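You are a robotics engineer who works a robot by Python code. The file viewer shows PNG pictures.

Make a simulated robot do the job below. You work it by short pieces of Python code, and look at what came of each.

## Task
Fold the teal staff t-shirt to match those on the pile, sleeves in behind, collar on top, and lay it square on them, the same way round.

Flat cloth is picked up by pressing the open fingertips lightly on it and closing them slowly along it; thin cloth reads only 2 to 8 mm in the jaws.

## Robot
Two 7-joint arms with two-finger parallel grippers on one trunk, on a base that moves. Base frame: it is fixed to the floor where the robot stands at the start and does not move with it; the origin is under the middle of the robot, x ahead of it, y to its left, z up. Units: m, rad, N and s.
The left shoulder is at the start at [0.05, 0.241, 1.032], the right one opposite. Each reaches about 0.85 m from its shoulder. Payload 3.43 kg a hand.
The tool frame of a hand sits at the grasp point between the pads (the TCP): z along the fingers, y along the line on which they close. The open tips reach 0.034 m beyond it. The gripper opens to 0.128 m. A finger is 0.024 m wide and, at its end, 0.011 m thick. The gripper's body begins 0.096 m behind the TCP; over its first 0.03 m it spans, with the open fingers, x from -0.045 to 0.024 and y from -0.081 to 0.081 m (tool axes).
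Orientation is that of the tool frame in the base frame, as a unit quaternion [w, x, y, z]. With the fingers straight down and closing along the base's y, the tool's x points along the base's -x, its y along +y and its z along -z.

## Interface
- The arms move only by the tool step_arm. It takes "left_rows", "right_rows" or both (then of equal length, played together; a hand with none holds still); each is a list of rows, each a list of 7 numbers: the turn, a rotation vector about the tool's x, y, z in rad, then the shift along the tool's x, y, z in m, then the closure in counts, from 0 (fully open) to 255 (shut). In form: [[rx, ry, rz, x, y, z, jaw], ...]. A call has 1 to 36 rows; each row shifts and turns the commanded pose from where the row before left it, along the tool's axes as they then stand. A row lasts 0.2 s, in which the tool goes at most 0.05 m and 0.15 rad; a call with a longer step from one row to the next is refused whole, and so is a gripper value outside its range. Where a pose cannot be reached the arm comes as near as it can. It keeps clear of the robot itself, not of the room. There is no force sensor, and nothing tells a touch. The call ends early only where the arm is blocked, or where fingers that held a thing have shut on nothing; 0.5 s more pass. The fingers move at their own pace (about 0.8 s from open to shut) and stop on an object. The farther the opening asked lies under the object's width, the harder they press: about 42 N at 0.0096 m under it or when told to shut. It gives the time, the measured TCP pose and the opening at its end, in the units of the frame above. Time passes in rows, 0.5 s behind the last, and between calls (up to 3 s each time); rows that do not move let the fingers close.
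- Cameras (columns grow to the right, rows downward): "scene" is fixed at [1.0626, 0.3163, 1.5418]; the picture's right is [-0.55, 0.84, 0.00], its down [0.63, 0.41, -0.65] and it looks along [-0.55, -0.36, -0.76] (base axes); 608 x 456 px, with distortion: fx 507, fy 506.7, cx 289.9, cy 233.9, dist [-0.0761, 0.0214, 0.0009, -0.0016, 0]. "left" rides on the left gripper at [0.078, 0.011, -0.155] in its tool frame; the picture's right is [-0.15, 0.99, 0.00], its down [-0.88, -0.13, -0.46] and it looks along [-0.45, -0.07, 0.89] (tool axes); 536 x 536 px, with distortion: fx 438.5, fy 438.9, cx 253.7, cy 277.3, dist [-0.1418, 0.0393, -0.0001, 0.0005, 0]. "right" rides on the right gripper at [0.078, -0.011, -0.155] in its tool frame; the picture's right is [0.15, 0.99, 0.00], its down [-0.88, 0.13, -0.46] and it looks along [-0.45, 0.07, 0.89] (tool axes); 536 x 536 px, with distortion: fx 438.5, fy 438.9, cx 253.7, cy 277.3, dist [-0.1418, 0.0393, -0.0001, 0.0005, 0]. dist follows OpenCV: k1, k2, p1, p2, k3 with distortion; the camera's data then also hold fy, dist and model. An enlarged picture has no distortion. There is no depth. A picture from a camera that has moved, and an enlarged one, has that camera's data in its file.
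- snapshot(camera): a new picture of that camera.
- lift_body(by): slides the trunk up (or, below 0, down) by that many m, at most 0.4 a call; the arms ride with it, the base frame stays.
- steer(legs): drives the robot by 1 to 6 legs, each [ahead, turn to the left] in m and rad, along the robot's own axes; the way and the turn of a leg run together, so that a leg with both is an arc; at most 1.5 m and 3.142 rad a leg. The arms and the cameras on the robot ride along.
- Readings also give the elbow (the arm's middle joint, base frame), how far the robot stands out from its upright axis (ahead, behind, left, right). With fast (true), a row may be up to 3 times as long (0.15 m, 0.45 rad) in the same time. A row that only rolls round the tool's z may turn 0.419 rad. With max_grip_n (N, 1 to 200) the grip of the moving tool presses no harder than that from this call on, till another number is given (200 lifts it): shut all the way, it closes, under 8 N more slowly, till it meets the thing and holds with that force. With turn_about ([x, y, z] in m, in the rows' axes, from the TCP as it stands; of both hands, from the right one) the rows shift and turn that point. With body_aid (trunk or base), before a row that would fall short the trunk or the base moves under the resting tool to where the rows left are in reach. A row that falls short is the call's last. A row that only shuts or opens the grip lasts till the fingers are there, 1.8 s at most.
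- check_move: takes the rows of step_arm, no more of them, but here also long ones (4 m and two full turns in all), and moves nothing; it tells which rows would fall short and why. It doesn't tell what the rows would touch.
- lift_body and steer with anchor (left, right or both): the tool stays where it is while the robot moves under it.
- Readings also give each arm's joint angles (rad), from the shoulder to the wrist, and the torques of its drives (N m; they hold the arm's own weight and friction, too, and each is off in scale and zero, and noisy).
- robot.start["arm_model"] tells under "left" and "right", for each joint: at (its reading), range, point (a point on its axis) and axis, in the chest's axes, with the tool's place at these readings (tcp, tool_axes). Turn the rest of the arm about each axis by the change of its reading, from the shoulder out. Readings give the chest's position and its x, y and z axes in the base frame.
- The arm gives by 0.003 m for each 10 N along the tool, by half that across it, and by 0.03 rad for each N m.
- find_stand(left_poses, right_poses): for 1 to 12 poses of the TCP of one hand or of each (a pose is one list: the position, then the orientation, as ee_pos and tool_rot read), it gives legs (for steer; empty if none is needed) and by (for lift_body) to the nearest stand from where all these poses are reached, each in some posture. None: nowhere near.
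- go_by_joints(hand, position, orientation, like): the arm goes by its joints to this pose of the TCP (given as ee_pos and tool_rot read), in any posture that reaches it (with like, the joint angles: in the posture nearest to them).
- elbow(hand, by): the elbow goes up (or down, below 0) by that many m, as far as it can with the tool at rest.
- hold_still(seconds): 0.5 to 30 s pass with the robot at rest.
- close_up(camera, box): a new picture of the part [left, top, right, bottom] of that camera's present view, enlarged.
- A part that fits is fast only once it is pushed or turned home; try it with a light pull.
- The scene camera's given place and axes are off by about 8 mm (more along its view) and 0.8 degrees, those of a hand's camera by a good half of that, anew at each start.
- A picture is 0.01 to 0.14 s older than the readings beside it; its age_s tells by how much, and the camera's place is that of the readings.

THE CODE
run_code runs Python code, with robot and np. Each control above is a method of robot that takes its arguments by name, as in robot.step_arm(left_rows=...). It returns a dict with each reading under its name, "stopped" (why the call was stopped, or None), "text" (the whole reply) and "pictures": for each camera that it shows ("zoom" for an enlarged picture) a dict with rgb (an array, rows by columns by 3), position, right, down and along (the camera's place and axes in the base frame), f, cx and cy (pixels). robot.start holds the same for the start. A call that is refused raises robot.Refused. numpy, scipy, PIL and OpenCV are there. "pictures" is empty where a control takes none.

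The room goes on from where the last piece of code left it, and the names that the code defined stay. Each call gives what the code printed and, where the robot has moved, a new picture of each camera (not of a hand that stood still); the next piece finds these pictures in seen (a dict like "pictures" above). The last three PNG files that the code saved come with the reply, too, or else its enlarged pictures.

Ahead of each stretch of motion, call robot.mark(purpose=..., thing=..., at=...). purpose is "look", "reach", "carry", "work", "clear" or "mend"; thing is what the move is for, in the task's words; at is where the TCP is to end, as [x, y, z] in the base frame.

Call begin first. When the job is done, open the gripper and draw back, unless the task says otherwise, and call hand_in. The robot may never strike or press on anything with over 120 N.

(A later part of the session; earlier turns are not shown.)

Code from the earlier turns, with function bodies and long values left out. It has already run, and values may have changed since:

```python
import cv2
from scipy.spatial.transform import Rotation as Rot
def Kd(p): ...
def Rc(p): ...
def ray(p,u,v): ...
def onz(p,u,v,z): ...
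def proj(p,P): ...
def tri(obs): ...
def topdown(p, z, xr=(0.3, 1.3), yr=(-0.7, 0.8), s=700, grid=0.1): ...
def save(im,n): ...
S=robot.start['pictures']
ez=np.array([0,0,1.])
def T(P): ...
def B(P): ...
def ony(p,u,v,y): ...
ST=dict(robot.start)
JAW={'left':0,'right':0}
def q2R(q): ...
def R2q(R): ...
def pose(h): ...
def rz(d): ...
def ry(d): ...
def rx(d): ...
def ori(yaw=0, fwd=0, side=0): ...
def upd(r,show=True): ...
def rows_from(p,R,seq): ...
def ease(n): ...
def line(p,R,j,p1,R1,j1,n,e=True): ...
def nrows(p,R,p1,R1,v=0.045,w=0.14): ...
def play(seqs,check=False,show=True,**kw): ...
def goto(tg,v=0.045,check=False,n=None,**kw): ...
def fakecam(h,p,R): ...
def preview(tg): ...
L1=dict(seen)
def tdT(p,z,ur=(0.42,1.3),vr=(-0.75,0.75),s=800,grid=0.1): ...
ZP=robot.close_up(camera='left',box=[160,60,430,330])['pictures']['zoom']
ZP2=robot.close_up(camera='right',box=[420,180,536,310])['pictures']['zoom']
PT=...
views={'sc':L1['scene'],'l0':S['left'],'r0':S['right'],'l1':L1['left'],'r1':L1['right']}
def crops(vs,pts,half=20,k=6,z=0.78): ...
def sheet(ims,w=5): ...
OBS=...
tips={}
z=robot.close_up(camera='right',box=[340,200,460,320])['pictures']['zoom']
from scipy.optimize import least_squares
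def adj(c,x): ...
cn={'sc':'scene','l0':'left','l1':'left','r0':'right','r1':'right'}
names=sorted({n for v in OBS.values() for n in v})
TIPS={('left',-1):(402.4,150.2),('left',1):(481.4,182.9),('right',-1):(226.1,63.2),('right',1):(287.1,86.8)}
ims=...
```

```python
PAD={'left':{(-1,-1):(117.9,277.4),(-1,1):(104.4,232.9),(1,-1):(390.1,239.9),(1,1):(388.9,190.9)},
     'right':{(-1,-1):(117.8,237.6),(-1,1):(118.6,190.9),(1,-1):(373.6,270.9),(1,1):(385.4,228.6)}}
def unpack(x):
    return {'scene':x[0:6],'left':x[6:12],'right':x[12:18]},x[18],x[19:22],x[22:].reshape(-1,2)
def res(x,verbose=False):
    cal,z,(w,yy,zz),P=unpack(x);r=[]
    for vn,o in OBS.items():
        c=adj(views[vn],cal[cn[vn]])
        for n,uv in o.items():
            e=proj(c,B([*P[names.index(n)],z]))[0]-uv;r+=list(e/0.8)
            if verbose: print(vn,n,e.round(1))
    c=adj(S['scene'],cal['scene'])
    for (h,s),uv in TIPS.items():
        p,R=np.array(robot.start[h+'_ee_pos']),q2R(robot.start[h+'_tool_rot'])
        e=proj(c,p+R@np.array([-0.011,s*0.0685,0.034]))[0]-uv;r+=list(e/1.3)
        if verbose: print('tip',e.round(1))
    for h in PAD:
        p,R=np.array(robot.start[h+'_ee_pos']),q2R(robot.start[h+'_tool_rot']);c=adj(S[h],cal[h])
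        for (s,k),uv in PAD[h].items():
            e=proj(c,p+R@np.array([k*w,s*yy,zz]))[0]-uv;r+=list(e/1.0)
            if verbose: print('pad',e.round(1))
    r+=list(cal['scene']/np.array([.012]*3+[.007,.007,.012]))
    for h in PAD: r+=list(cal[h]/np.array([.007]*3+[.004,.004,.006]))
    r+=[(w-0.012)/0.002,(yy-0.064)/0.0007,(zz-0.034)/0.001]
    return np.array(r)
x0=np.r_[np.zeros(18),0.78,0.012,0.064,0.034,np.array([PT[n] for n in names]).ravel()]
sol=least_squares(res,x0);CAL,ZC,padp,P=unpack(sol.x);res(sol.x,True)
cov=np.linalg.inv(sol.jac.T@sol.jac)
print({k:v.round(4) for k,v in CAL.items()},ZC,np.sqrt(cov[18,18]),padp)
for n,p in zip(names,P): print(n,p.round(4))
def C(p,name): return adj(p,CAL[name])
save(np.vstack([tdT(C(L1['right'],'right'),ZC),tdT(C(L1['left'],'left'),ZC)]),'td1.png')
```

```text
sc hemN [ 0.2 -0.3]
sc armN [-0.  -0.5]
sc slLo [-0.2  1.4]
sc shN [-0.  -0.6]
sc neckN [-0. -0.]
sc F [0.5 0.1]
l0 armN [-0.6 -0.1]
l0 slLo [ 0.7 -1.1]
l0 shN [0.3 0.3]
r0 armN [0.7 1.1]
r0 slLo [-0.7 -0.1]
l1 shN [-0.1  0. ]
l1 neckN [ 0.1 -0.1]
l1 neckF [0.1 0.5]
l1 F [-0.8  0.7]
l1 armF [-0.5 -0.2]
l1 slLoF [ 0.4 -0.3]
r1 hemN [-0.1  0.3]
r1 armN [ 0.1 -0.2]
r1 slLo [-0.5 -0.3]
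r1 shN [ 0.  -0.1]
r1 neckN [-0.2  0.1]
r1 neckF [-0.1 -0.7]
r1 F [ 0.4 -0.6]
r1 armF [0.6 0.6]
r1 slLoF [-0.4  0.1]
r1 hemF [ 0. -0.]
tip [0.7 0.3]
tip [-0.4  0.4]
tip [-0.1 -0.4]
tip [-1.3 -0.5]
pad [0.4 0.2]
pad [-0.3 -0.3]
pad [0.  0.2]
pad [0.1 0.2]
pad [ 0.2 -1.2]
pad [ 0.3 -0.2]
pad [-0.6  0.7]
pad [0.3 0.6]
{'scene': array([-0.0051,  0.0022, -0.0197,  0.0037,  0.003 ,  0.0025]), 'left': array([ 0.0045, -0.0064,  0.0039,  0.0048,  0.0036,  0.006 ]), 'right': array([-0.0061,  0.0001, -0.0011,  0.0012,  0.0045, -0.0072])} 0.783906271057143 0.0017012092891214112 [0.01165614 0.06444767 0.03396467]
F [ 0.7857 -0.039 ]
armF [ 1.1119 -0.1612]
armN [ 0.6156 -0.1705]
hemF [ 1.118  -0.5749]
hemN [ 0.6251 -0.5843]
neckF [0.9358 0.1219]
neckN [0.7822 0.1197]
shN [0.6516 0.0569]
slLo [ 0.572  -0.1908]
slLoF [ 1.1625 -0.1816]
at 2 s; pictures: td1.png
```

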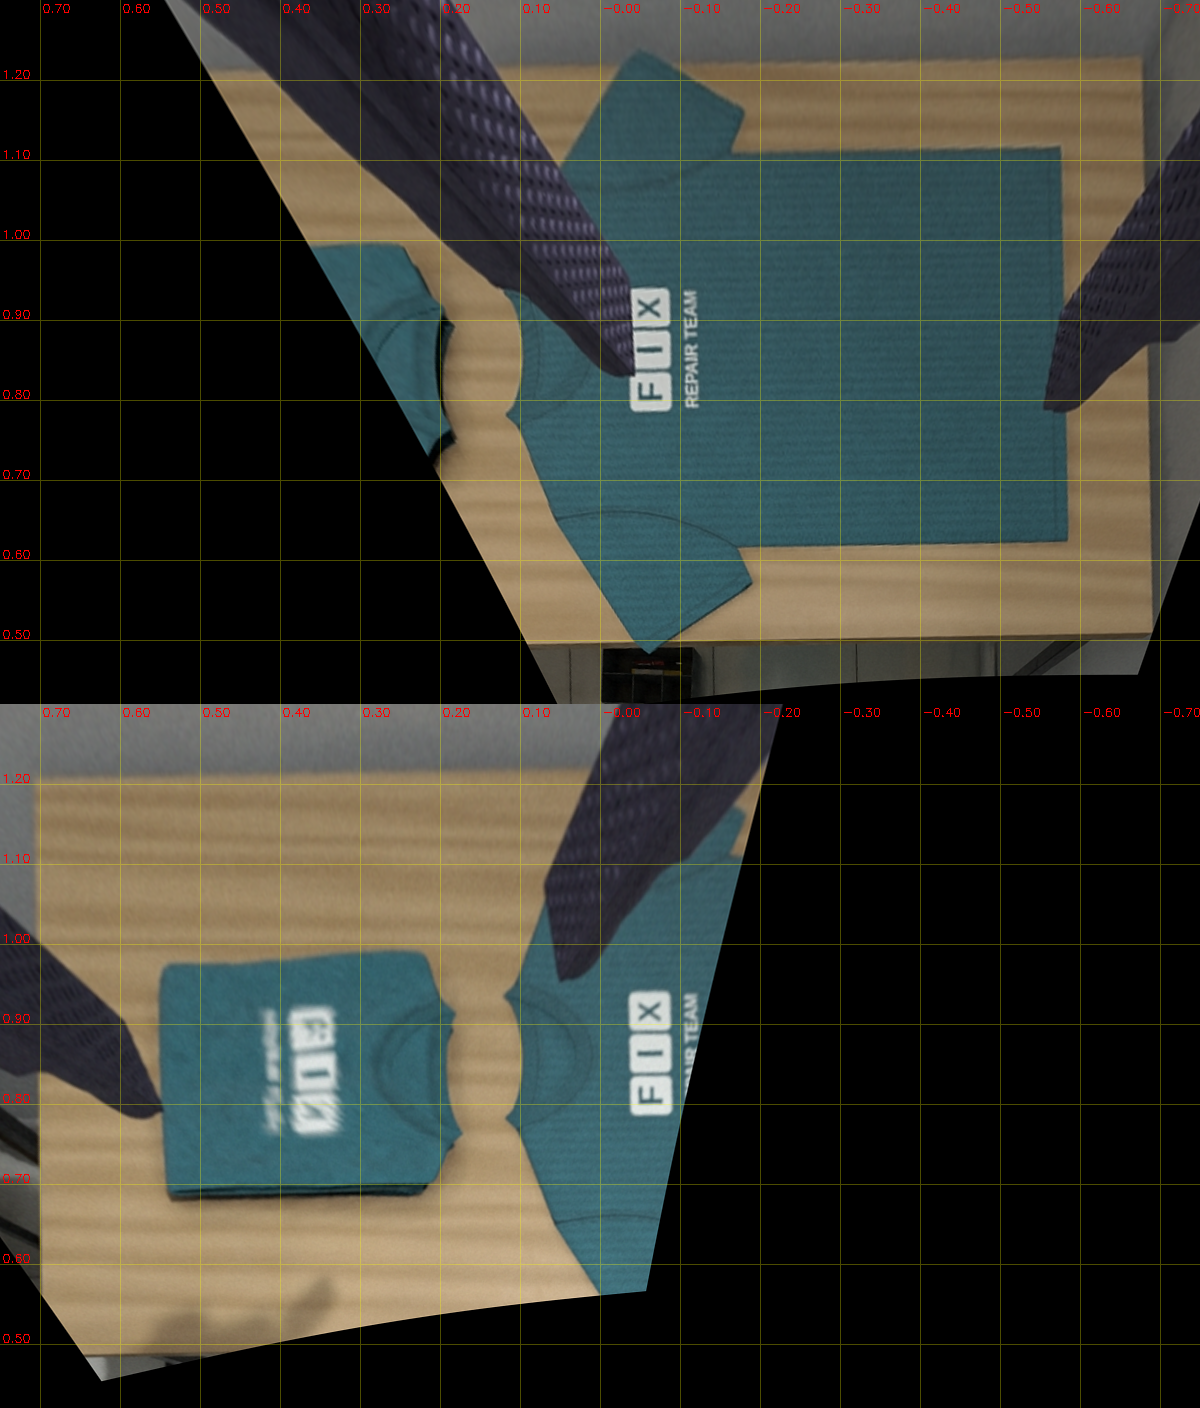

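```python
Pb={n:B([*p,ZC]) for n,p in zip(names,P)}
TH=np.radians(17.0)
eu=np.array([np.cos(TH),np.sin(TH),0]);ev=np.array([-np.sin(TH),np.cos(TH),0]);RT=np.array([eu,ev,ez]).T
for n,p in Pb.items(): print(n,T(p).round(4))
print({k:(v if k!='rgb' else 0) for k,v in ZP.items()})
zl,zr,sc,r1,l1=C(ZP,'left'),C(ZP2,'right'),C(L1['scene'],'scene'),C(L1['right'],'right'),C(L1['left'],'left')
for n,o in dict(neckN=[(zl,33,191),(sc,455.5,405),(zr,410,150)],neckF=[(zl,36,329),(zr,279,365)],shF=[(zl,74,390),(zr,306,464)],shN=[(zl,85,129),(sc,483,372)]).items():
    X,e=tri(o);print('pile',n,T(X).round(4),e)
for z in(0.795,0.805):
    print(z,[T(onz(zl,*uv,z)).round(3) for uv in[(484,169),(380,403),(280,146),(240,398)]])
print('bottom',[T(onz(zl,*uv,0.78)).round(3) for uv in[(490,165),(108,112)]])
print('table',[T(onz(r1,*uv,0.779)).round(3) for uv in[(1,37),(103,322)]],[T(onz(l1,*uv,0.779)).round(3) for uv in[(385,330),(535,30)]])
print('sleeve tips',T(onz(r1,437.8,45.8,0.782)).round(3),T(onz(r1,343,342,0.782)).round(3))
z=robot.close_up(camera='left',box=[190,90,290,190])['pictures']['zoom'];save(z['rgb'],'c1.png')
z=robot.close_up(camera='right',box=[320,30,480,190])['pictures']['zoom'];save(z['rgb'],'c2.png')
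z=robot.close_up(camera='right',box=[0,0,200,200])['pictures']['zoom'];save(z['rgb'],'c3.png')
```

```text
F [ 0.7848 -0.0538  0.7839]
armF [ 1.1087 -0.1822  0.7839]
armN [ 0.6123 -0.1821  0.7839]
hemF [ 1.107  -0.5959  0.7839]
hemN [ 0.6139 -0.596   0.7839]
neckF [0.9379 0.1042 0.7839]
neckN [0.7843 0.105  0.7839]
shN [0.6525 0.0446 0.7839]
slLo [ 0.5683 -0.2016  0.7839]
slLoF [ 1.1589 -0.2035  0.7839]
{'position': array([0.3053, 0.2858, 1.3844]), 'right': array([-0.443 ,  0.8947,  0.0562]), 'down': array([0.6072, 0.2533, 0.753 ]), 'along': array([ 0.6595,  0.3678, -0.6555]), 'f': 826.3, 'cx': 184.2, 'cy': 433.6, 'age_s': 0.128, 'rgb': 0}
pile neckN [0.7542 0.1591 0.8036] [0.0007, 0.0004, 0.0009]
pile neckF [0.9003 0.1652 0.8018] [0.0005, 0.0005]
pile shF [0.9637 0.2041 0.814 ] [0.0001, 0.0001]
pile shN [0.6917 0.1954 0.8118] [0.0014, 0.0014]
0.795 [array([0.695, 0.518, 0.795]), array([0.971, 0.525, 0.795]), array([0.696, 0.348, 0.795]), array([0.978, 0.375, 0.795])]
0.805 [array([0.69 , 0.513, 0.805]), array([0.961, 0.519, 0.805]), array([0.691, 0.345, 0.805]), array([0.968, 0.372, 0.805])]
bottom [array([0.699, 0.53 , 0.78 ]), array([0.693, 0.214, 0.78 ])]
table [array([ 0.498, -0.7  ,  0.779]), array([ 1.228, -0.704,  0.779])] [array([1.225, 0.694, 0.779]), array([0.502, 0.642, 0.779])]
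sleeve tips [ 0.482 -0.069  0.782] [ 1.239 -0.064  0.782]
at 2 s; pictures: c1.png, c2.png, c3.png
```

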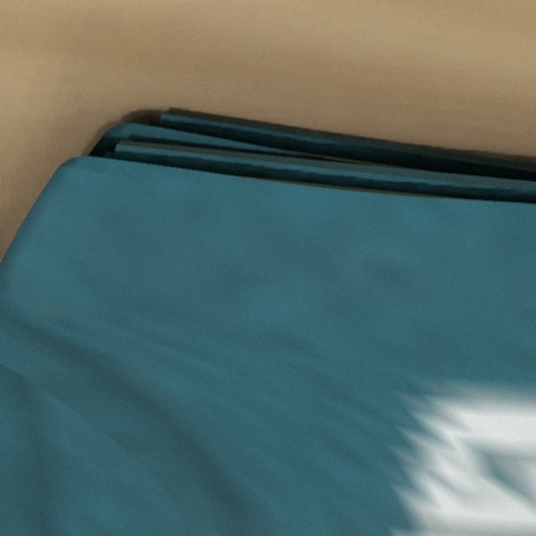

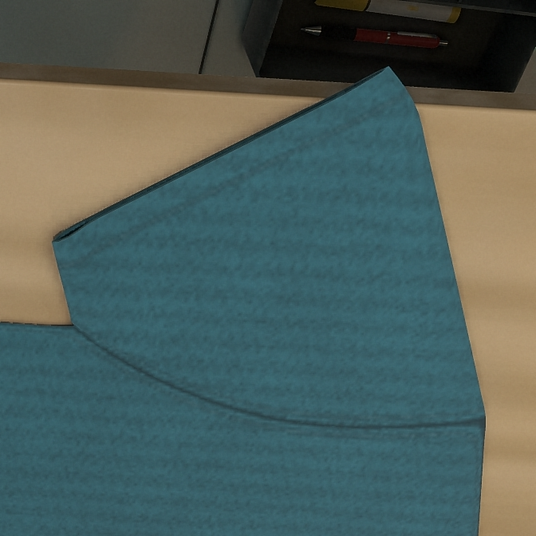

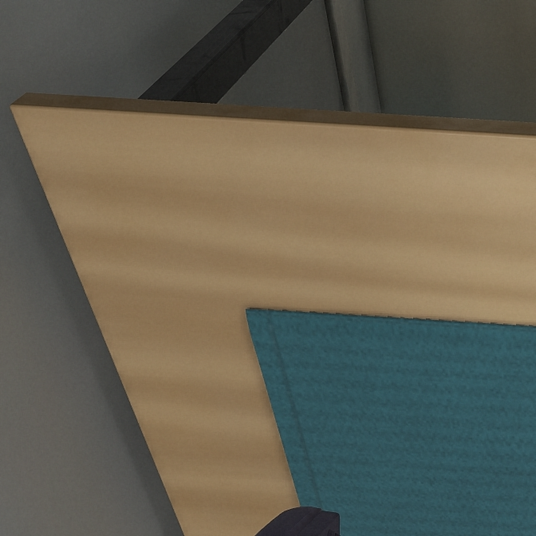

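```python
AM=robot.start['arm_model']
def fk(h,q):
    m=AM[h];R=np.eye(3);t=np.zeros(3);pts=[];axs=[]
    for i in range(7):
        a=np.array(m['axis'][i]);a=a/np.linalg.norm(a);p=np.array(m['point'][i])
        pts.append(R@p+t);axs.append(R@a)
        Ri=Rot.from_rotvec(a*(q[i]-m['at'][i])).as_matrix()
        t=R@(p-Ri@p)+t;R=R@Ri
    A=np.array(m['tool_axes']).T;U,_,V=np.linalg.svd(A)
    return R@np.array(m['tcp'])+t,R@U@V,np.array(pts),np.array(axs)
def ikstep(h,q,p1,R1,it=12,qn=None,kn=0):
    q=np.array(q,float);rg=np.array(AM[h]['range'])
    for _ in range(it):
        p,R,pts,axs=fk(h,q)
        e=np.r_[p1-p,Rot.from_matrix(R1@R.T).as_rotvec()]
        J=np.r_[np.cross(axs,p-pts).T,axs.T];free=np.ones(7,bool)
        for k in range(3):
            Jf=J*free;dq=Jf.T@np.linalg.solve(Jf@Jf.T+1e-5*np.eye(6),e)
            bad=((q+dq<rg[:,0])|(q+dq>rg[:,1]))&free
            if not bad.any(): break
            free&=~bad
        dq*=min(1,0.3/max(1e-9,np.abs(dq).max()))
        q=np.clip(q+dq,rg[:,0],rg[:,1])
        if np.linalg.norm(e)<1e-4: break
    p,R,pts,axs=fk(h,q)
    return q,np.linalg.norm(p1-p),pts
for h in('left','right'):
    q=robot.start[h+'_joint angles'];c=np.array([0,0,1.0316])
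    for p,R,_ in line(np.array(robot.start[h+'_ee_pos']),q2R(robot.start[h+'_tool_rot']),0,*pose(h),0,20):
        q,e,pts=ikstep(h,q,p-c,R)
    print(h,q.round(3),ST[h+'_joint angles'],(pts[3]+c).round(3),ST[h+'_elbow'],e)
    print(fk(h,ST[h+'_joint angles'])[0]+c,ST[h+'_ee_pos'])
print('wall',[T(onz(C(S['right'],'right'),*uv,0)).round(3) for uv in[(75,20),(112,160),(150,295)]],[T(onz(sc,*uv,0)).round(3) for uv in[(205,215),(280,90)]])
print('dark leg',T(onz(sc,505,272,0)).round(3),'top corner',T(onz(sc,574,132,0.75)).round(3),T(onz(sc,608,137,0.75)).round(3))
z=robot.close_up(camera='left',box=[380,0,536,300])['pictures']['zoom'];save(z['rgb'],'c1.png')
z=robot.close_up(camera='scene',box=[280,0,608,290])['pictures']['zoom'];save(z['rgb'],'c2.png')
```

```text
left [ 2.868  0.539 -2.212  1.048  2.069 -2.005  0.846] [2.862, 0.545, -2.197, 1.051, 2.059, -2.011, 0.852] [0.136 0.387 1.292] [0.137, 0.388, 1.292] 1.7453664372293945e-10
[0.41933894 0.35025227 1.2698558 ] [0.4196, 0.3501, 1.2704]
right [ 2.641  0.254 -1.875  0.742  2.179 -1.948  0.346] [2.642, 0.255, -1.88, 0.745, 2.183, -1.946, 0.346] [ 0.202 -0.301  1.296] [0.201, -0.301, 1.297] 9.210434974306895e-10
[ 0.46951146 -0.16994286  1.28879466] [0.4694, -0.1698, 1.2894]
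wall [array([ 0.081, -0.718,  0.   ]), array([ 0.45 , -0.717,  0.   ]), array([ 0.891, -0.719,  0.   ])] [array([-0.145, -0.729,  0.   ]), array([-1.099, -0.71 ,  0.   ])]
dark leg [-0.221  0.475  0.   ] top corner [-0.094  0.409  0.75 ] [-0.104  0.497  0.75 ]
at 2 s; pictures: c1.png, c2.png
```

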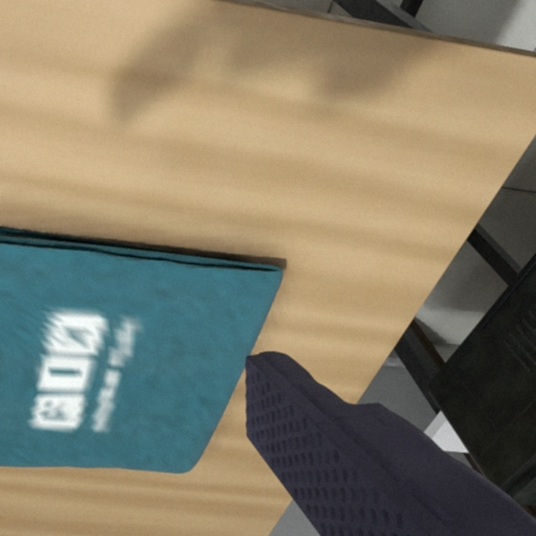

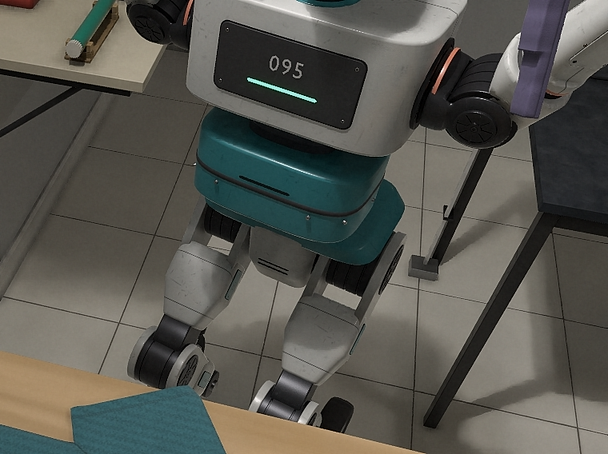

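```python
ZT=0.780
def tp(u,v,h,R): return B([u,v,ZT+h])-0.034*R[:,2]   # TCP for a fingertip place
def chestT(b): # b=(u,v,heading deg,z)
    return B([b[0],b[1],b[3]]),RT@rz(b[2])
def simarm(h,q,b,keys,n=8):
    c,Rb=chestT(b);p,R,_,_=fk(h,q);p=Rb@p+c;R=Rb@R;out=[];rg=np.array(AM[h]['range'])
    for p1,R1 in keys:
        emax=0;vmin=9;vmax=-9;marg=9;ch=9
        for pp,RR,_ in line(p,R,0,p1,R1,0,n,False):
            q,e,pts=ikstep(h,q,Rb.T@(pp-c),Rb.T@RR);W=T(pts@Rb.T+c)
            emax=max(emax,e);vmin=min(vmin,W[3:,1].min());vmax=max(vmax,W[3:,1].max());marg=min(marg,(q-rg[:,0]).min(),(rg[:,1]-q).min())
            for s in np.linspace(0,1,4):
                for X in (pts[3]+(pts[5]-pts[3])*s,pts[5]+(Rb.T@(pp-c)-pts[5])*s):
                    ch=min(ch,np.linalg.norm(np.maximum(np.abs(X-[0.01,0,0.03])-[0.145,0.17,0.2],0)))
        out.append(dict(e=emax,vmin=vmin,vmax=vmax,marg=marg,ch=ch,q=q.copy(),W=W));p,R=p1,R1
    return out
def show(o):
    for k in o: print('   e%.3f vmin%.2f vmax%.2f marg%.2f chest%.2f'%(k['e'],k['vmin'],k['vmax'],k['marg'],k['ch']),k['q'].round(2),k['W'][3].round(2))
def keys1(h,uend=0.61,tilt=30,side=0):
    v=0.05 if h=='left' else -0.578;y=-90 if h=='left' else 90;s=0 if h=='left' else side
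    f=lambda u,hh,t:(tp(u,v,hh,ori(y,t,s)),ori(y,t,s))
    return [f(.7245,.06,0),f(.7245,0,0),f(uend+.25,.27,10),f(uend,.015,tilt),f(uend-.03,.08,tilt)]
def keys2(h,un=0.585,side=0,tilt=-10):
    v=0.05 if h=='left' else -0.578;y=-90 if h=='left' else 90;s=0 if h=='left' else side
    f=lambda u,hh,t:(tp(u,v,hh,ori(y,t,s)),ori(y,t,s))
    return [f(un+.272,.06,0),f(un+.272,0,0),f(un+.02,.245,0),f(un+.25,.015,tilt),f(un+.26,.1,0)]
for b1,b2 in [((0.20,-0.14,0,1.18),(0.31,-0.14,0,1.18)),((0.2,-0.10,0,1.15),(0.31,-0.10,0,1.15))]:
    print(b1,b2)
    for h in('left','right'):
        o=simarm(h,ST[h+'_joint angles'],b1,keys1(h));print(h);show(o)
        o=simarm(h,o[-1]['q'],b2,keys2(h));print(' 2');show(o)
```

```text
(0.2, -0.14, 0, 1.18) (0.31, -0.14, 0, 1.18)
left
   e0.000 vmin0.05 vmax0.32 marg0.13 chest0.23 [ 1.8   0.51 -2.16  1.45  1.85 -1.13 -0.75] [0.52 0.24 1.23]
   e0.000 vmin0.05 vmax0.24 marg0.37 chest0.27 [ 1.68  0.47 -2.19  1.39  1.8  -1.03 -0.75] [0.53 0.23 1.2 ]
   e0.000 vmin0.05 vmax0.23 marg0.40 chest0.22 [ 1.96  0.25 -2.    0.76  1.99 -1.47 -1.13] [0.54 0.16 1.29]
   e0.000 vmin0.05 vmax0.29 marg0.12 chest0.12 [ 1.77  0.68 -2.45  2.34  0.53 -1.11  0.48] [0.5  0.29 1.21]
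   e0.013 vmin0.05 vmax0.34 marg0.02 chest0.10 [ 1.41  0.95 -1.83  2.49  0.67 -1.44  0.09] [0.44 0.34 1.14]
 2
   e0.000 vmin0.05 vmax0.34 marg0.13 chest0.14 [ 1.51  0.55 -1.69  1.33  1.55 -1.41 -0.78] [0.63 0.25 1.16]
   e0.000 vmin0.05 vmax0.24 marg0.61 chest0.27 [ 1.41  0.51 -1.73  1.26  1.5  -1.3  -0.8 ] [0.64 0.24 1.13]
   e0.000 vmin0.05 vmax0.34 marg0.18 chest0.14 [ 1.9   0.95 -1.46  2.34  1.98 -1.71 -0.14] [0.55 0.34 1.25]
   e0.000 vmin0.05 vmax0.34 marg0.26 chest0.17 [ 1.42  0.45 -1.71  1.12  1.65 -1.46 -0.91] [0.64 0.22 1.13]
   e0.000 vmin0.05 vmax0.26 marg0.54 chest0.26 [ 1.58  0.59 -1.67  1.42  1.59 -1.47 -0.74] [0.63 0.26 1.18]
right
   e0.000 vmin-0.64 vmax-0.36 marg0.19 chest0.20 [ 1.76  0.95 -2.13  1.25  1.81 -1.23 -1.34] [ 0.44 -0.62  1.21]
   e0.000 vmin-0.62 vmax-0.58 marg0.43 chest0.32 [ 1.62  0.9  -2.13  1.18  1.82 -1.11 -1.37] [ 0.46 -0.61  1.18]
   e0.001 vmin-0.61 vmax-0.47 marg0.04 chest0.25 [ 1.82  0.36 -1.97  0.08  1.95 -1.61 -1.86] [ 0.54 -0.47  1.25]
   e0.363 vmin-0.59 vmax-0.47 marg0.04 chest0.25 [ 1.65  0.36 -0.34  0.08  0.45 -1.43 -1.86] [ 0.54 -0.49  1.22]
   e0.362 vmin-0.59 vmax-0.49 marg0.04 chest0.25 [ 1.65  0.36 -0.34  0.08  0.45 -1.43 -1.86] [ 0.54 -0.49  1.22]
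 2
   e0.070 vmin-0.60 vmax-0.48 marg0.04 chest0.25 [ 1.43  0.38 -1.09  0.08  1.13 -1.49 -1.88] [ 0.65 -0.48  1.15]
   e0.068 vmin-0.59 vmax-0.48 marg0.04 chest0.25 [ 1.3   0.38 -1.18  0.08  1.26 -1.36 -1.88] [ 0.65 -0.48  1.11]
   e0.397 vmin-0.60 vmax-0.48 marg0.04 chest0.25 [ 1.3   0.38 -0.69  0.08  0.75 -1.39 -1.88] [ 0.65 -0.48  1.12]
   e0.356 vmin-0.60 vmax-0.48 marg0.04 chest0.25 [ 1.33  0.38 -1.03  0.08  1.06 -1.55 -1.88] [ 0.65 -0.48  1.12]
   e0.103 vmin-0.59 vmax-0.48 marg0.04 chest0.25 [ 1.36  0.38 -0.7   0.08  0.76 -1.45 -1.88] [ 0.65 -0.48  1.13]
(0.2, -0.1, 0, 1.15) (0.31, -0.1, 0, 1.15)
left
   e0.000 vmin0.05 vmax0.35 marg0.13 chest0.22 [ 1.83  0.43 -2.11  1.44  1.88 -1.19 -0.69] [0.53 0.26 1.22]
   e0.000 vmin0.05 vmax0.25 marg0.41 chest0.26 [ 1.72  0.4  -2.15  1.39  1.83 -1.09 -0.68] [0.54 0.25 1.18]
   e0.000 vmin0.05 vmax0.25 marg0.44 chest0.20 [ 1.97  0.12 -1.97  0.61  2.   -1.55 -1.13] [0.54 0.16 1.26]
   e0.000 vmin0.05 vmax0.29 marg0.16 chest0.12 [ 1.87  0.51 -2.4   2.35  0.69 -1.13  0.58] [0.52 0.28 1.22]
   e0.005 vmin0.05 vmax0.31 marg0.00 chest0.09 [ 1.93  0.63 -2.19  2.51  0.89 -1.29  0.45] [0.5  0.31 1.23]
 2
   e0.000 vmin0.05 vmax0.32 marg0.11 chest0.13 [ 1.78  0.4  -2.05  1.32  1.87 -1.24 -0.75] [0.65 0.25 1.2 ]
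   e0.000 vmin0.05 vmax0.25 marg0.48 chest0.25 [ 1.67  0.37 -2.09  1.27  1.82 -1.14 -0.75] [0.65 0.24 1.17]
   e0.000 vmin0.05 vmax0.34 marg0.26 chest0.14 [ 2.37  0.76 -1.85  2.25  2.19 -1.46 -0.2 ] [0.53 0.34 1.32]
   e0.000 vmin0.05 vmax0.33 marg0.33 chest0.16 [ 1.66  0.32 -2.06  1.13  1.98 -1.33 -0.88] [0.66 0.22 1.17]
   e0.000 vmin0.05 vmax0.25 marg0.50 chest0.25 [ 1.87  0.43 -2.05  1.39  1.91 -1.29 -0.72] [0.64 0.25 1.23]
right
   e0.000 vmin-0.60 vmax-0.32 marg0.18 chest0.20 [ 1.8   0.99 -2.11  1.16  1.83 -1.31 -1.46] [ 0.43 -0.59  1.18]
   e0.000 vmin-0.60 vmax-0.58 marg0.44 chest0.33 [ 1.67  0.95 -2.12  1.11  1.85 -1.18 -1.48] [ 0.44 -0.58  1.16]
   e0.023 vmin-0.59 vmax-0.47 marg0.15 chest0.26 [ 1.9   0.48 -2.11  0.18  2.06 -1.61 -1.89] [ 0.52 -0.47  1.23]
   e0.357 vmin-0.59 vmax-0.47 marg0.15 chest0.26 [ 1.88  0.49 -2.19  0.18  2.23 -1.49 -1.91] [ 0.52 -0.47  1.22]
   e0.355 vmin-0.59 vmax-0.47 marg0.15 chest0.26 [ 1.88  0.49 -2.19  0.18  2.23 -1.49 -1.91] [ 0.52 -0.47  1.22]
 2
   e0.000 vmin-0.59 vmax-0.51 marg0.18 chest0.28 [ 1.89  0.83 -2.39  1.02  2.08 -1.22 -1.57] [ 0.57 -0.56  1.2 ]
   e0.000 vmin-0.58 vmax-0.55 marg0.18 chest0.31 [ 1.74  0.8  -2.37  0.96  2.1  -1.11 -1.59] [ 0.58 -0.55  1.17]
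   e0.000 vmin-0.65 vmax-0.58 marg0.00 chest0.32 [ 1.39  1.68 -0.91  1.97  1.79 -2.   -1.23] [ 0.34 -0.65  1.17]
   e0.000 vmin-0.65 vmax-0.55 marg0.06 chest0.30 [ 1.25  0.78 -1.2   0.77  1.31 -1.68 -1.61] [ 0.58 -0.55  1.08]
   e0.000 vmin-0.60 vmax-0.55 marg0.29 chest0.31 [ 1.32  0.97 -1.13  1.11  1.34 -1.72 -1.48] [ 0.55 -0.59  1.11]
at 2 s; pictures: none, as the robot has not moved
```

```python
def hk(h,u,hh,t,s=0,v=None):
    v=(0.05 if h=='left' else -0.578) if v is None else v;y=-90 if h=='left' else 90;s=0 if h=='left' else s
    R=ori(y,t,s);return tp(u,v,hh,R),R
def keys1(h,s): return [hk(h,.7245,.06,0,s),hk(h,.7245,0,0,s),hk(h,.81,.27,22,s),hk(h,.585,.015,30,s),hk(h,.57,.08,25,s)]
def keys2(h,s,un=0.56,ta=0): return [hk(h,un+.272,.06,0,s),hk(h,un+.272,0,0,s),hk(h,un+.03,.245,ta,s),hk(h,un+.25,.015,-12,s),hk(h,un+.26,.1,-5,s)]
for bv in(-0.06,-0.10,-0.14):
  for z in(1.16,1.22):
    for s in(0,-8):
        b1=(0.19,bv,0,z);b2=(0.31,bv,0,z);t=''
        for h in('left','right'):
            o=simarm(h,ST[h+'_joint angles'],b1,keys1(h,s));o+=simarm(h,o[-1]['q'],b2,keys2(h,s))
            t+=' | %s e%.3f marg%.2f ch%.2f q4min%.2f'%(h,max(k['e'] for k in o),min(k['marg'] for k in o[1:]),min(k['ch'] for k in o),min(k['q'][3] for k in o))
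        print(bv,z,s,t,'elbow v',np.round([k['W'][3][1] for k in o],2),round(min(k['vmin'] for k in o),3))
```

```text
-0.06 1.16 0  | left e0.000 marg0.11 ch0.10 q4min1.16 | right e0.000 marg0.00 ch0.20 q4min0.71 elbow v [-0.54 -0.53 -0.54 -0.6  -0.6  -0.55 -0.54 -0.61 -0.52 -0.55] -0.614
-0.06 1.16 -8  | left e0.000 marg0.11 ch0.10 q4min1.16 | right e0.000 marg0.02 ch0.20 q4min0.87 elbow v [-0.54 -0.53 -0.54 -0.6  -0.6  -0.55 -0.54 -0.61 -0.52 -0.55] -0.612
-0.06 1.22 0  | left e0.000 marg0.14 ch0.11 q4min1.06 | right e0.000 marg0.01 ch0.21 q4min0.53 elbow v [-0.53 -0.52 -0.55 -0.61 -0.6  -0.54 -0.53 -0.6  -0.49 -0.54] -0.614
-0.06 1.22 -8  | left e0.000 marg0.14 ch0.11 q4min1.06 | right e0.000 marg0.06 ch0.20 q4min0.74 elbow v [-0.53 -0.52 -0.55 -0.61 -0.6  -0.54 -0.53 -0.61 -0.5  -0.54] -0.612
-0.1 1.16 0  | left e0.000 marg0.05 ch0.10 q4min1.21 | right e0.000 marg0.03 ch0.20 q4min0.89 elbow v [-0.58 -0.57 -0.58 -0.64 -0.64 -0.59 -0.58 -0.65 -0.56 -0.59] -0.652
-0.1 1.16 -8  | left e0.000 marg0.05 ch0.10 q4min1.21 | right e0.000 marg0.01 ch0.20 q4min1.00 elbow v [-0.58 -0.57 -0.58 -0.64 -0.64 -0.58 -0.58 -0.65 -0.56 -0.58] -0.652
-0.1 1.22 0  | left e0.000 marg0.11 ch0.11 q4min1.11 | right e0.000 marg0.03 ch0.20 q4min0.76 elbow v [-0.57 -0.56 -0.59 -0.65 -0.64 -0.58 -0.57 -0.65 -0.54 -0.58] -0.652
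-0.1 1.22 -8  | left e0.000 marg0.11 ch0.11 q4min1.11 | right e0.000 marg0.06 ch0.20 q4min0.89 elbow v [-0.57 -0.55 -0.59 -0.65 -0.65 -0.58 -0.56 -0.65 -0.54 -0.58] -0.652
-0.14 1.16 0  | left e0.000 marg0.01 ch0.11 q4min1.25 | right e0.000 marg0.03 ch0.20 q4min1.02 elbow v [-0.62 -0.61 -0.62 -0.69 -0.68 -0.63 -0.62 -0.69 -0.6  -0.63] -0.692
-0.14 1.16 -8  | left e0.000 marg0.01 ch0.11 q4min1.25 | right e0.039 marg0.03 ch0.20 q4min1.10 elbow v [-0.61 -0.6  -0.61 -0.69 -0.69 -0.62 -0.61 -0.69 -0.59 -0.62] -0.691
-0.14 1.22 0  | left e0.000 marg0.07 ch0.11 q4min1.15 | right e0.000 marg0.07 ch0.20 q4min0.90 elbow v [-0.61 -0.6  -0.63 -0.69 -0.69 -0.62 -0.61 -0.69 -0.58 -0.61] -0.692
-0.14 1.22 -8  | left e0.000 marg0.07 ch0.11 q4min1.15 | right e0.000 marg0.03 ch0.20 q4min0.99 elbow v [-0.6  -0.59 -0.62 -0.69 -0.69 -0.61 -0.6  -0.69 -0.57 -0.6 ] -0.692
at 2 s; pictures: none, as the robot has not moved
```

```python
robot.mark(purpose='reach',thing='teal staff t-shirt, near side fold at shoulder and hem',at=[float(x) for x in hk('left',.7245,0,0)[0]])
r=upd(robot.steer(legs=[[0.2,0.0],[0.0,float(TH-0.005)]]))
r=upd(robot.lift_body(by=0.17,anchor='both'))
```

```text
t 5.3 stopped None
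left tcpT [0.6163 0.2866 1.2708] open 0.128 elbowT [0.334 0.328 1.292] q [2.862, 0.545, -2.196, 1.051, 2.058, -2.012, 0.852]
right tcpT [ 0.6609 -0.2338  1.2897] open 0.128 elbowT [ 0.392 -0.362  1.297] q [2.641, 0.251, -1.878, 0.737, 2.182, -1.951, 0.344]
baseT [ 0.192 -0.058] -0.5 chest z 1.0321 out [0.51, 0.28, 0.46, 0.37]
t 8.2 stopped None
left tcpT [0.6167 0.2868 1.2699] open 0.128 elbowT [0.315 0.412 1.396] q [2.878, 0.887, -2.292, 1.768, 1.97, -1.714, 1.211]
right tcpT [ 0.6612 -0.234   1.2886] open 0.128 elbowT [ 0.387 -0.466  1.418] q [2.576, 0.618, -1.939, 1.585, 2.114, -1.536, 0.7]
baseT [ 0.192 -0.058] -0.5 chest z 1.1994 out [0.51, 0.28, 0.55, 0.48]
at 8 s; pictures: scene, right, left
```

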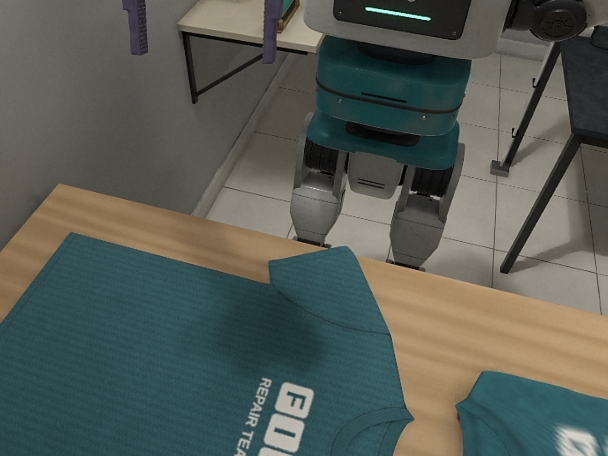

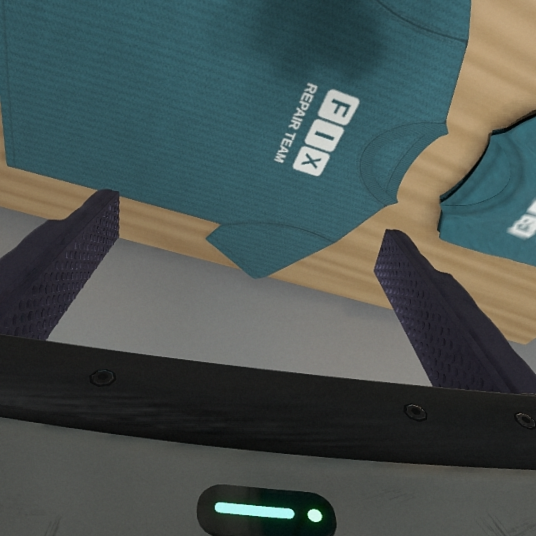

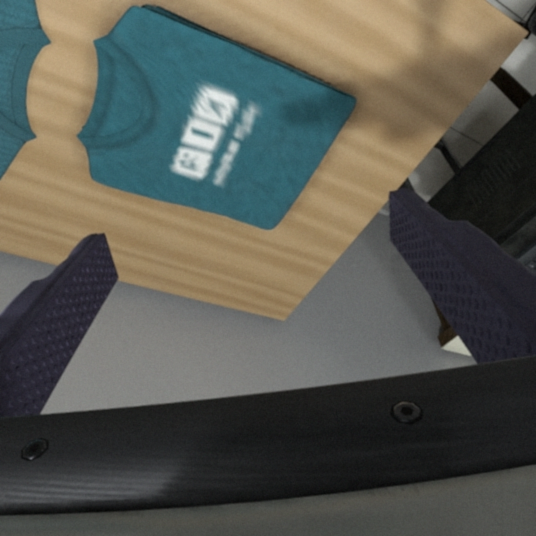

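```python
L2=dict(seen);r2,l2=C(L2['right'],'right'),C(L2['left'],'left')
for n,c,uv in [('neckN',r2,(448,134)),('neckF',r2,(398,203)),('hemF',r2,(7,165)),('slLoF',r2,(206,238)),('neckN',l2,(51,42)),('neckF',l2,(36,136))]:
    print(n,T(onz(c,*uv,ZC)).round(4),T(Pb[n]).round(4))
for n,o in dict(foldN=[(zl,484,169),(l2,356,101)],foldF=[(zl,378,404),(l2,275,229)],shF=[(zl,74,390),(l2,92,178),(r2,440,237)]).items():
    X,e=tri(o);print('pile',n,T(X).round(4),e)
print('table corner',T(tri([(l1,385,330),(l2,285,320)])[0]))
def base():
    x,y,a=ST['robot x, y, heading'];t=T([x,y,0]);c=T(ST['chest position']);ax=np.array(ST['chest axes'])[0]
    return (c[0],c[1],np.degrees(np.arctan2(ax[1],ax[0])-TH),c[2])
print(base())
for h in('left','right'):
    print(h);show(simarm(h,ST[h+'_joint angles'],base(),keys1(h,0)))
JW=145
tg={h:(*hk(h,.7245,.04,0),JW) for h in('left','right')}
print(goto(tg,check=True))
```

```text
neckN [0.7857 0.1053 0.7839] [0.7843 0.105  0.7839]
neckF [0.9392 0.1059 0.7839] [0.9379 0.1042 0.7839]
hemF [ 1.1055 -0.5944  0.7839] [ 1.107  -0.5959  0.7839]
slLoF [ 1.1556 -0.2006  0.7839] [ 1.1589 -0.2035  0.7839]
neckN [0.7855 0.1052 0.7839] [0.7843 0.105  0.7839]
neckF [0.9376 0.1039 0.7839] [0.9379 0.1042 0.7839]
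pile foldN [0.6932 0.517  0.7989] [0.001, 0.001]
pile foldF [0.9326 0.5037 0.8348] [0.0027, 0.0027]
pile shF [0.958  0.2026 0.8181] [0.0018, 0.0011, 0.0008]
table corner [1.22802992 0.69399617 0.77693213]
(np.float64(0.19355608260691837), np.float64(-0.05917603303588192), np.float64(-0.5910599467716593), np.float64(1.1994))
left
   e0.000 vmin0.05 vmax0.42 marg0.19 chest0.22 [ 1.73  0.3  -2.14  1.33  1.87 -1.11 -0.65] [0.55 0.26 1.24]
   e0.000 vmin0.05 vmax0.25 marg0.39 chest0.24 [ 1.61  0.26 -2.18  1.25  1.83 -1.03 -0.66] [0.55 0.24 1.2 ]
   e0.000 vmin0.05 vmax0.27 marg0.39 chest0.22 [ 2.1   0.35 -2.06  1.4   1.79 -1.17 -0.59] [0.51 0.27 1.34]
   e0.000 vmin0.05 vmax0.29 marg0.14 chest0.10 [ 1.73  0.28 -2.43  2.26  0.62 -1.19  0.79] [0.55 0.25 1.23]
   e0.000 vmin0.05 vmax0.27 marg0.14 chest0.10 [ 1.95  0.35 -2.33  2.38  0.92 -1.11  0.65] [0.53 0.27 1.3 ]
right
   e0.000 vmin-0.58 vmax-0.29 marg0.41 chest0.22 [ 1.66  0.91 -2.14  0.92  1.94 -1.22 -1.65] [ 0.44 -0.54  1.21]
   e0.000 vmin-0.58 vmax-0.52 marg0.42 chest0.31 [ 1.51  0.84 -2.13  0.8   1.99 -1.12 -1.7 ] [ 0.46 -0.52  1.17]
   e0.000 vmin-0.58 vmax-0.53 marg0.43 chest0.32 [ 2.04  0.98 -2.06  1.01  1.85 -1.25 -1.6 ] [ 0.41 -0.55  1.28]
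   e0.000 vmin-0.61 vmax-0.57 marg0.16 chest0.34 [ 1.89  1.82 -2.4   1.9   1.16 -0.6  -1.3 ] [ 0.18 -0.6   1.17]
   e0.000 vmin-0.61 vmax-0.58 marg0.20 chest0.35 [ 1.91  1.9  -2.14  2.    1.3  -0.96 -1.41] [ 0.16 -0.6   1.16]
every row is in reach
at 8 s; pictures: scene
```

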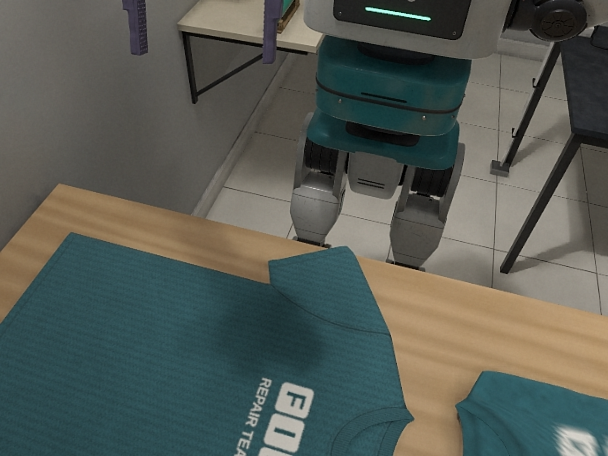

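```python
tg={h:(*hk(h,.7245,.025,0),JW) for h in('left','right')}
r=goto(tg)
print(ST['left_joint torques'],ST['right_joint torques'])
```

```text
t 12.7 stopped None
left tcpT [0.7239 0.0494 0.8403] open 0.057 elbowT [0.548 0.256 1.206] q [1.616, 0.307, -2.077, 1.292, 1.763, -1.114, -0.634]
right tcpT [ 0.7241 -0.5776  0.8396] open 0.057 elbowT [ 0.451 -0.53   1.189] q [1.559, 0.873, -2.114, 0.853, 1.951, -1.162, -1.681]
baseT [ 0.192 -0.058] -0.5 chest z 1.2017 out [0.6, 0.28, 0.39, 0.61]
[16.73, -1.07, 5.21, -1.14, -0.04, -0.08, 0.19] [14.49, 0.71, 2.89, -2.33, -0.2, 0.05, 0.03]
at 13 s; pictures: scene, right, left
```

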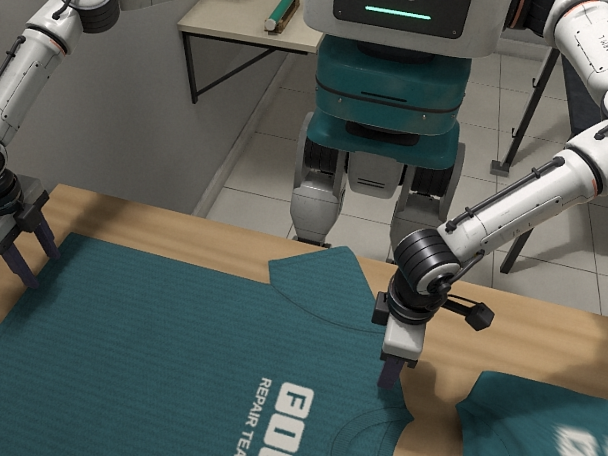

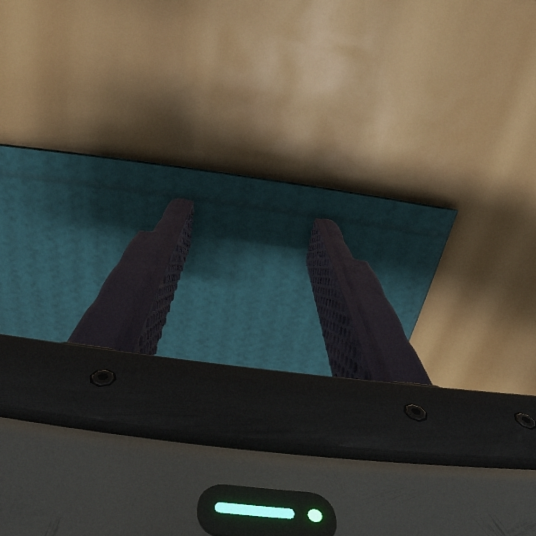

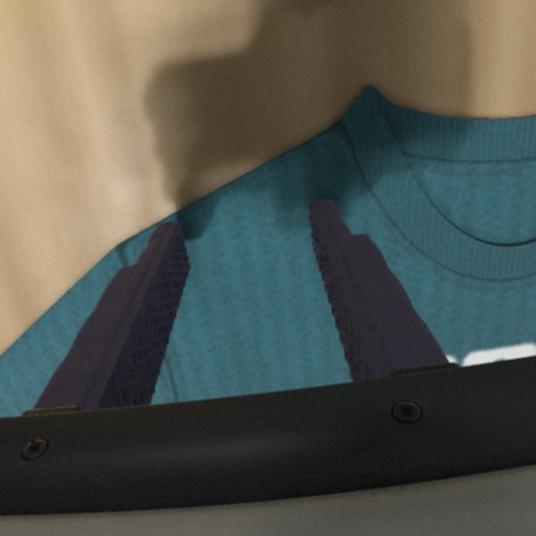

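```python
L3=dict(seen);r3,l3=C(L3['right'],'right'),C(L3['left'],'left')
print('hemN',T(onz(r3,457,210,ZC)).round(4),T(tri([(r3,457,210),(r1,83.6,109.8),(sc,70.6,231.4)])[0]).round(4))
print('neckN',T(onz(l3,370,84,ZC)).round(4),T(tri([(l3,370,84),(l1,140.2,157.4),(sc,414.3,418.9),(r1,475.8,217.8)])[0]).round(4))
print('shN',T(onz(l3,117,246,ZC)).round(4),T(tri([(l3,117,246),(l1,94.9,73.2),(sc,390.3,335.6),(r1,471.9,156.2)])[0]).round(4))
ims=[]
for h,c in(('left',l3),('right',r3)):
    im=c['rgb'].copy();p,R=pose(h)
    for s in(-1,1):
        P=np.array([p+R@np.array([a*0.012,s*(0.0285+b*0.011),0.034]) for a,b in[(-1,0),(1,0),(1,1),(-1,1)]]);P[:,2]=0.783
        cv2.polylines(im,[proj(c,P).astype(np.int32)],True,(255,255,0),1)
    ims.append(im)
save(np.hstack(ims),'c1.png')
z=robot.close_up(camera='right',box=[350,150,480,280])['pictures']['zoom'];save(z['rgb'],'c2.png')
```

```text
hemN [ 0.6141 -0.5985  0.7839] [ 0.6137 -0.5973  0.7822]
neckN [0.7881 0.1041 0.7839] [0.7854 0.1048 0.7842]
shN [0.6549 0.045  0.7839] [0.6534 0.0447 0.7828]
at 13 s; pictures: c1.png, c2.png
```

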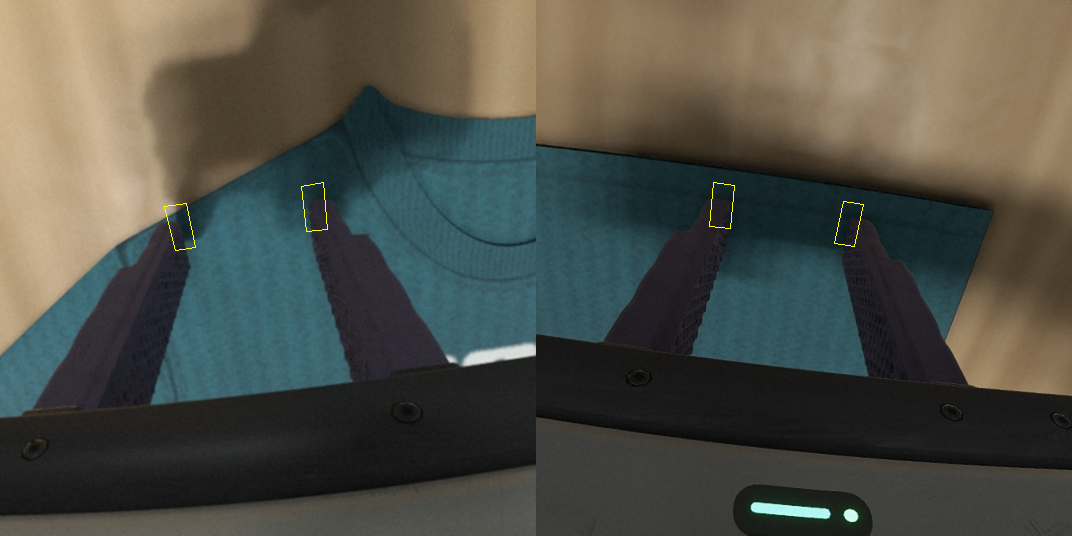

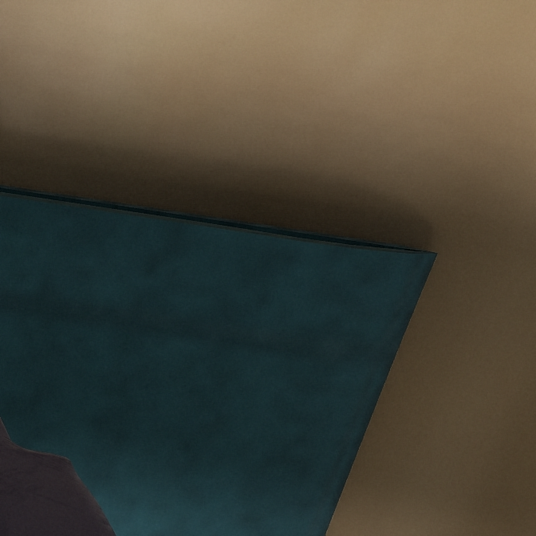

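```python
VL,VR=0.047,-0.579
tg={'left':(*hk('left',.7245,-0.0005,0,v=VL),JW),'right':(*hk('right',.7245,-0.0005,0,v=VR),JW)}
r=goto(tg,n=4)
print({h:T(tg[h][0]).round(4) for h in tg})
print(ST['left_joint torques'],ST['right_joint torques'])
```

```text
t 14.0 stopped None
left tcpT [0.7247 0.0472 0.817 ] open 0.054 elbowT [0.549 0.25  1.189] q [1.562, 0.29, -2.079, 1.25, 1.733, -1.079, -0.635]
right tcpT [ 0.7237 -0.5794  0.8166] open 0.054 elbowT [ 0.454 -0.526  1.175] q [1.492, 0.855, -2.093, 0.813, 1.953, -1.115, -1.695]
baseT [ 0.192 -0.058] -0.5 chest z 1.2019 out [0.6, 0.28, 0.39, 0.61]
{'left': array([0.7245, 0.047 , 0.8135]), 'right': array([ 0.7245, -0.579 ,  0.8135])}
[13.38, -0.97, 2.64, -0.12, -0.14, 0.23, 0.14] [12.1, 0.58, 2.83, -1.97, -0.02, 0.15, -0.1]
at 14 s; pictures: scene, right, left
```

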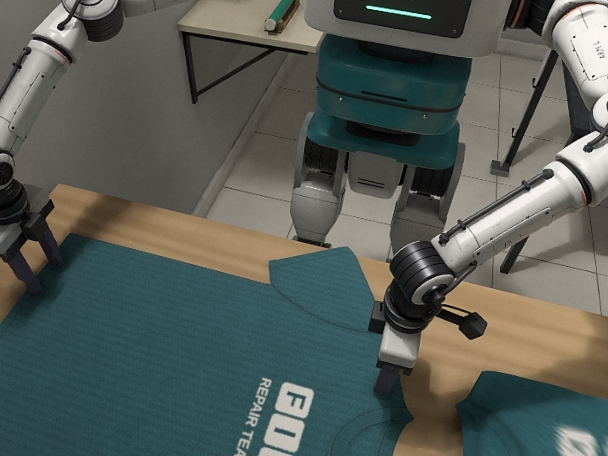

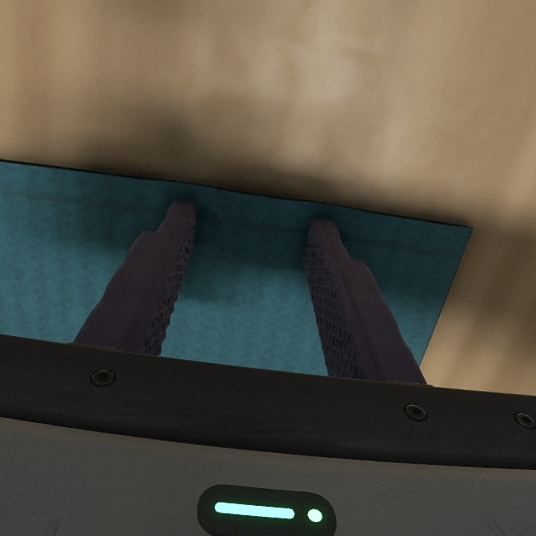

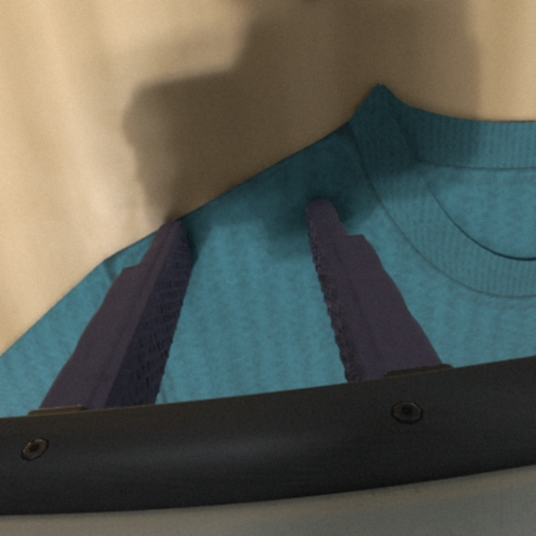

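```python
def jaws(js,dz=0.0,hands=('left','right'),**kw):
    a={h+'_rows':[[0,0,0,0,0,(dz if i==0 else 0),int(j)] for i,j in enumerate(js)] for h in hands}
    r=robot.step_arm(**a,**kw)
    for h in hands: JAW[h]=js[-1]
    return upd(r)
r=jaws([157,169,181,193,205,217,229,242,255],dz=0.001)
print(ST['left_joint torques'],ST['right_joint torques'])
print(r['text'][:300])
```

```text
t 23.3 stopped None
left tcpT [0.7264 0.0464 0.8172] open 0.0081 elbowT [0.549 0.249 1.188] q [1.559, 0.286, -2.073, 1.243, 1.728, -1.084, -0.637]
right tcpT [ 0.7251 -0.579   0.8165] open 0.0087 elbowT [ 0.455 -0.524  1.174] q [1.487, 0.848, -2.086, 0.803, 1.951, -1.121, -1.695]
baseT [ 0.192 -0.058] -0.5 chest z 1.2017 out [0.6, 0.28, 0.39, 0.61]
[11.54, -1.29, 2.73, 0.16, 0.29, -0.33, 0.13] [11.31, 0.65, 2.27, -1.83, -0.17, 0.08, -0.05]
time: 23.3
left_ee_pos: [0.6811, 0.2568, 0.8172]
left_tool_rot: [0.004, 0.594, 0.804, 0.004]
left_opening: 0.0081
left_joint angles: [1.559, 0.286, -2.073, 1.243, 1.728, -1.084, -0.637]
left_joint torques: [11.54, -1.29, 2.73, 0.16, 0.29, -0.33, 0.13]
left_elbow: [0.452, 0.399, 1.188]
right_ee_pos:
at 23 s; pictures: scene, right, left
```

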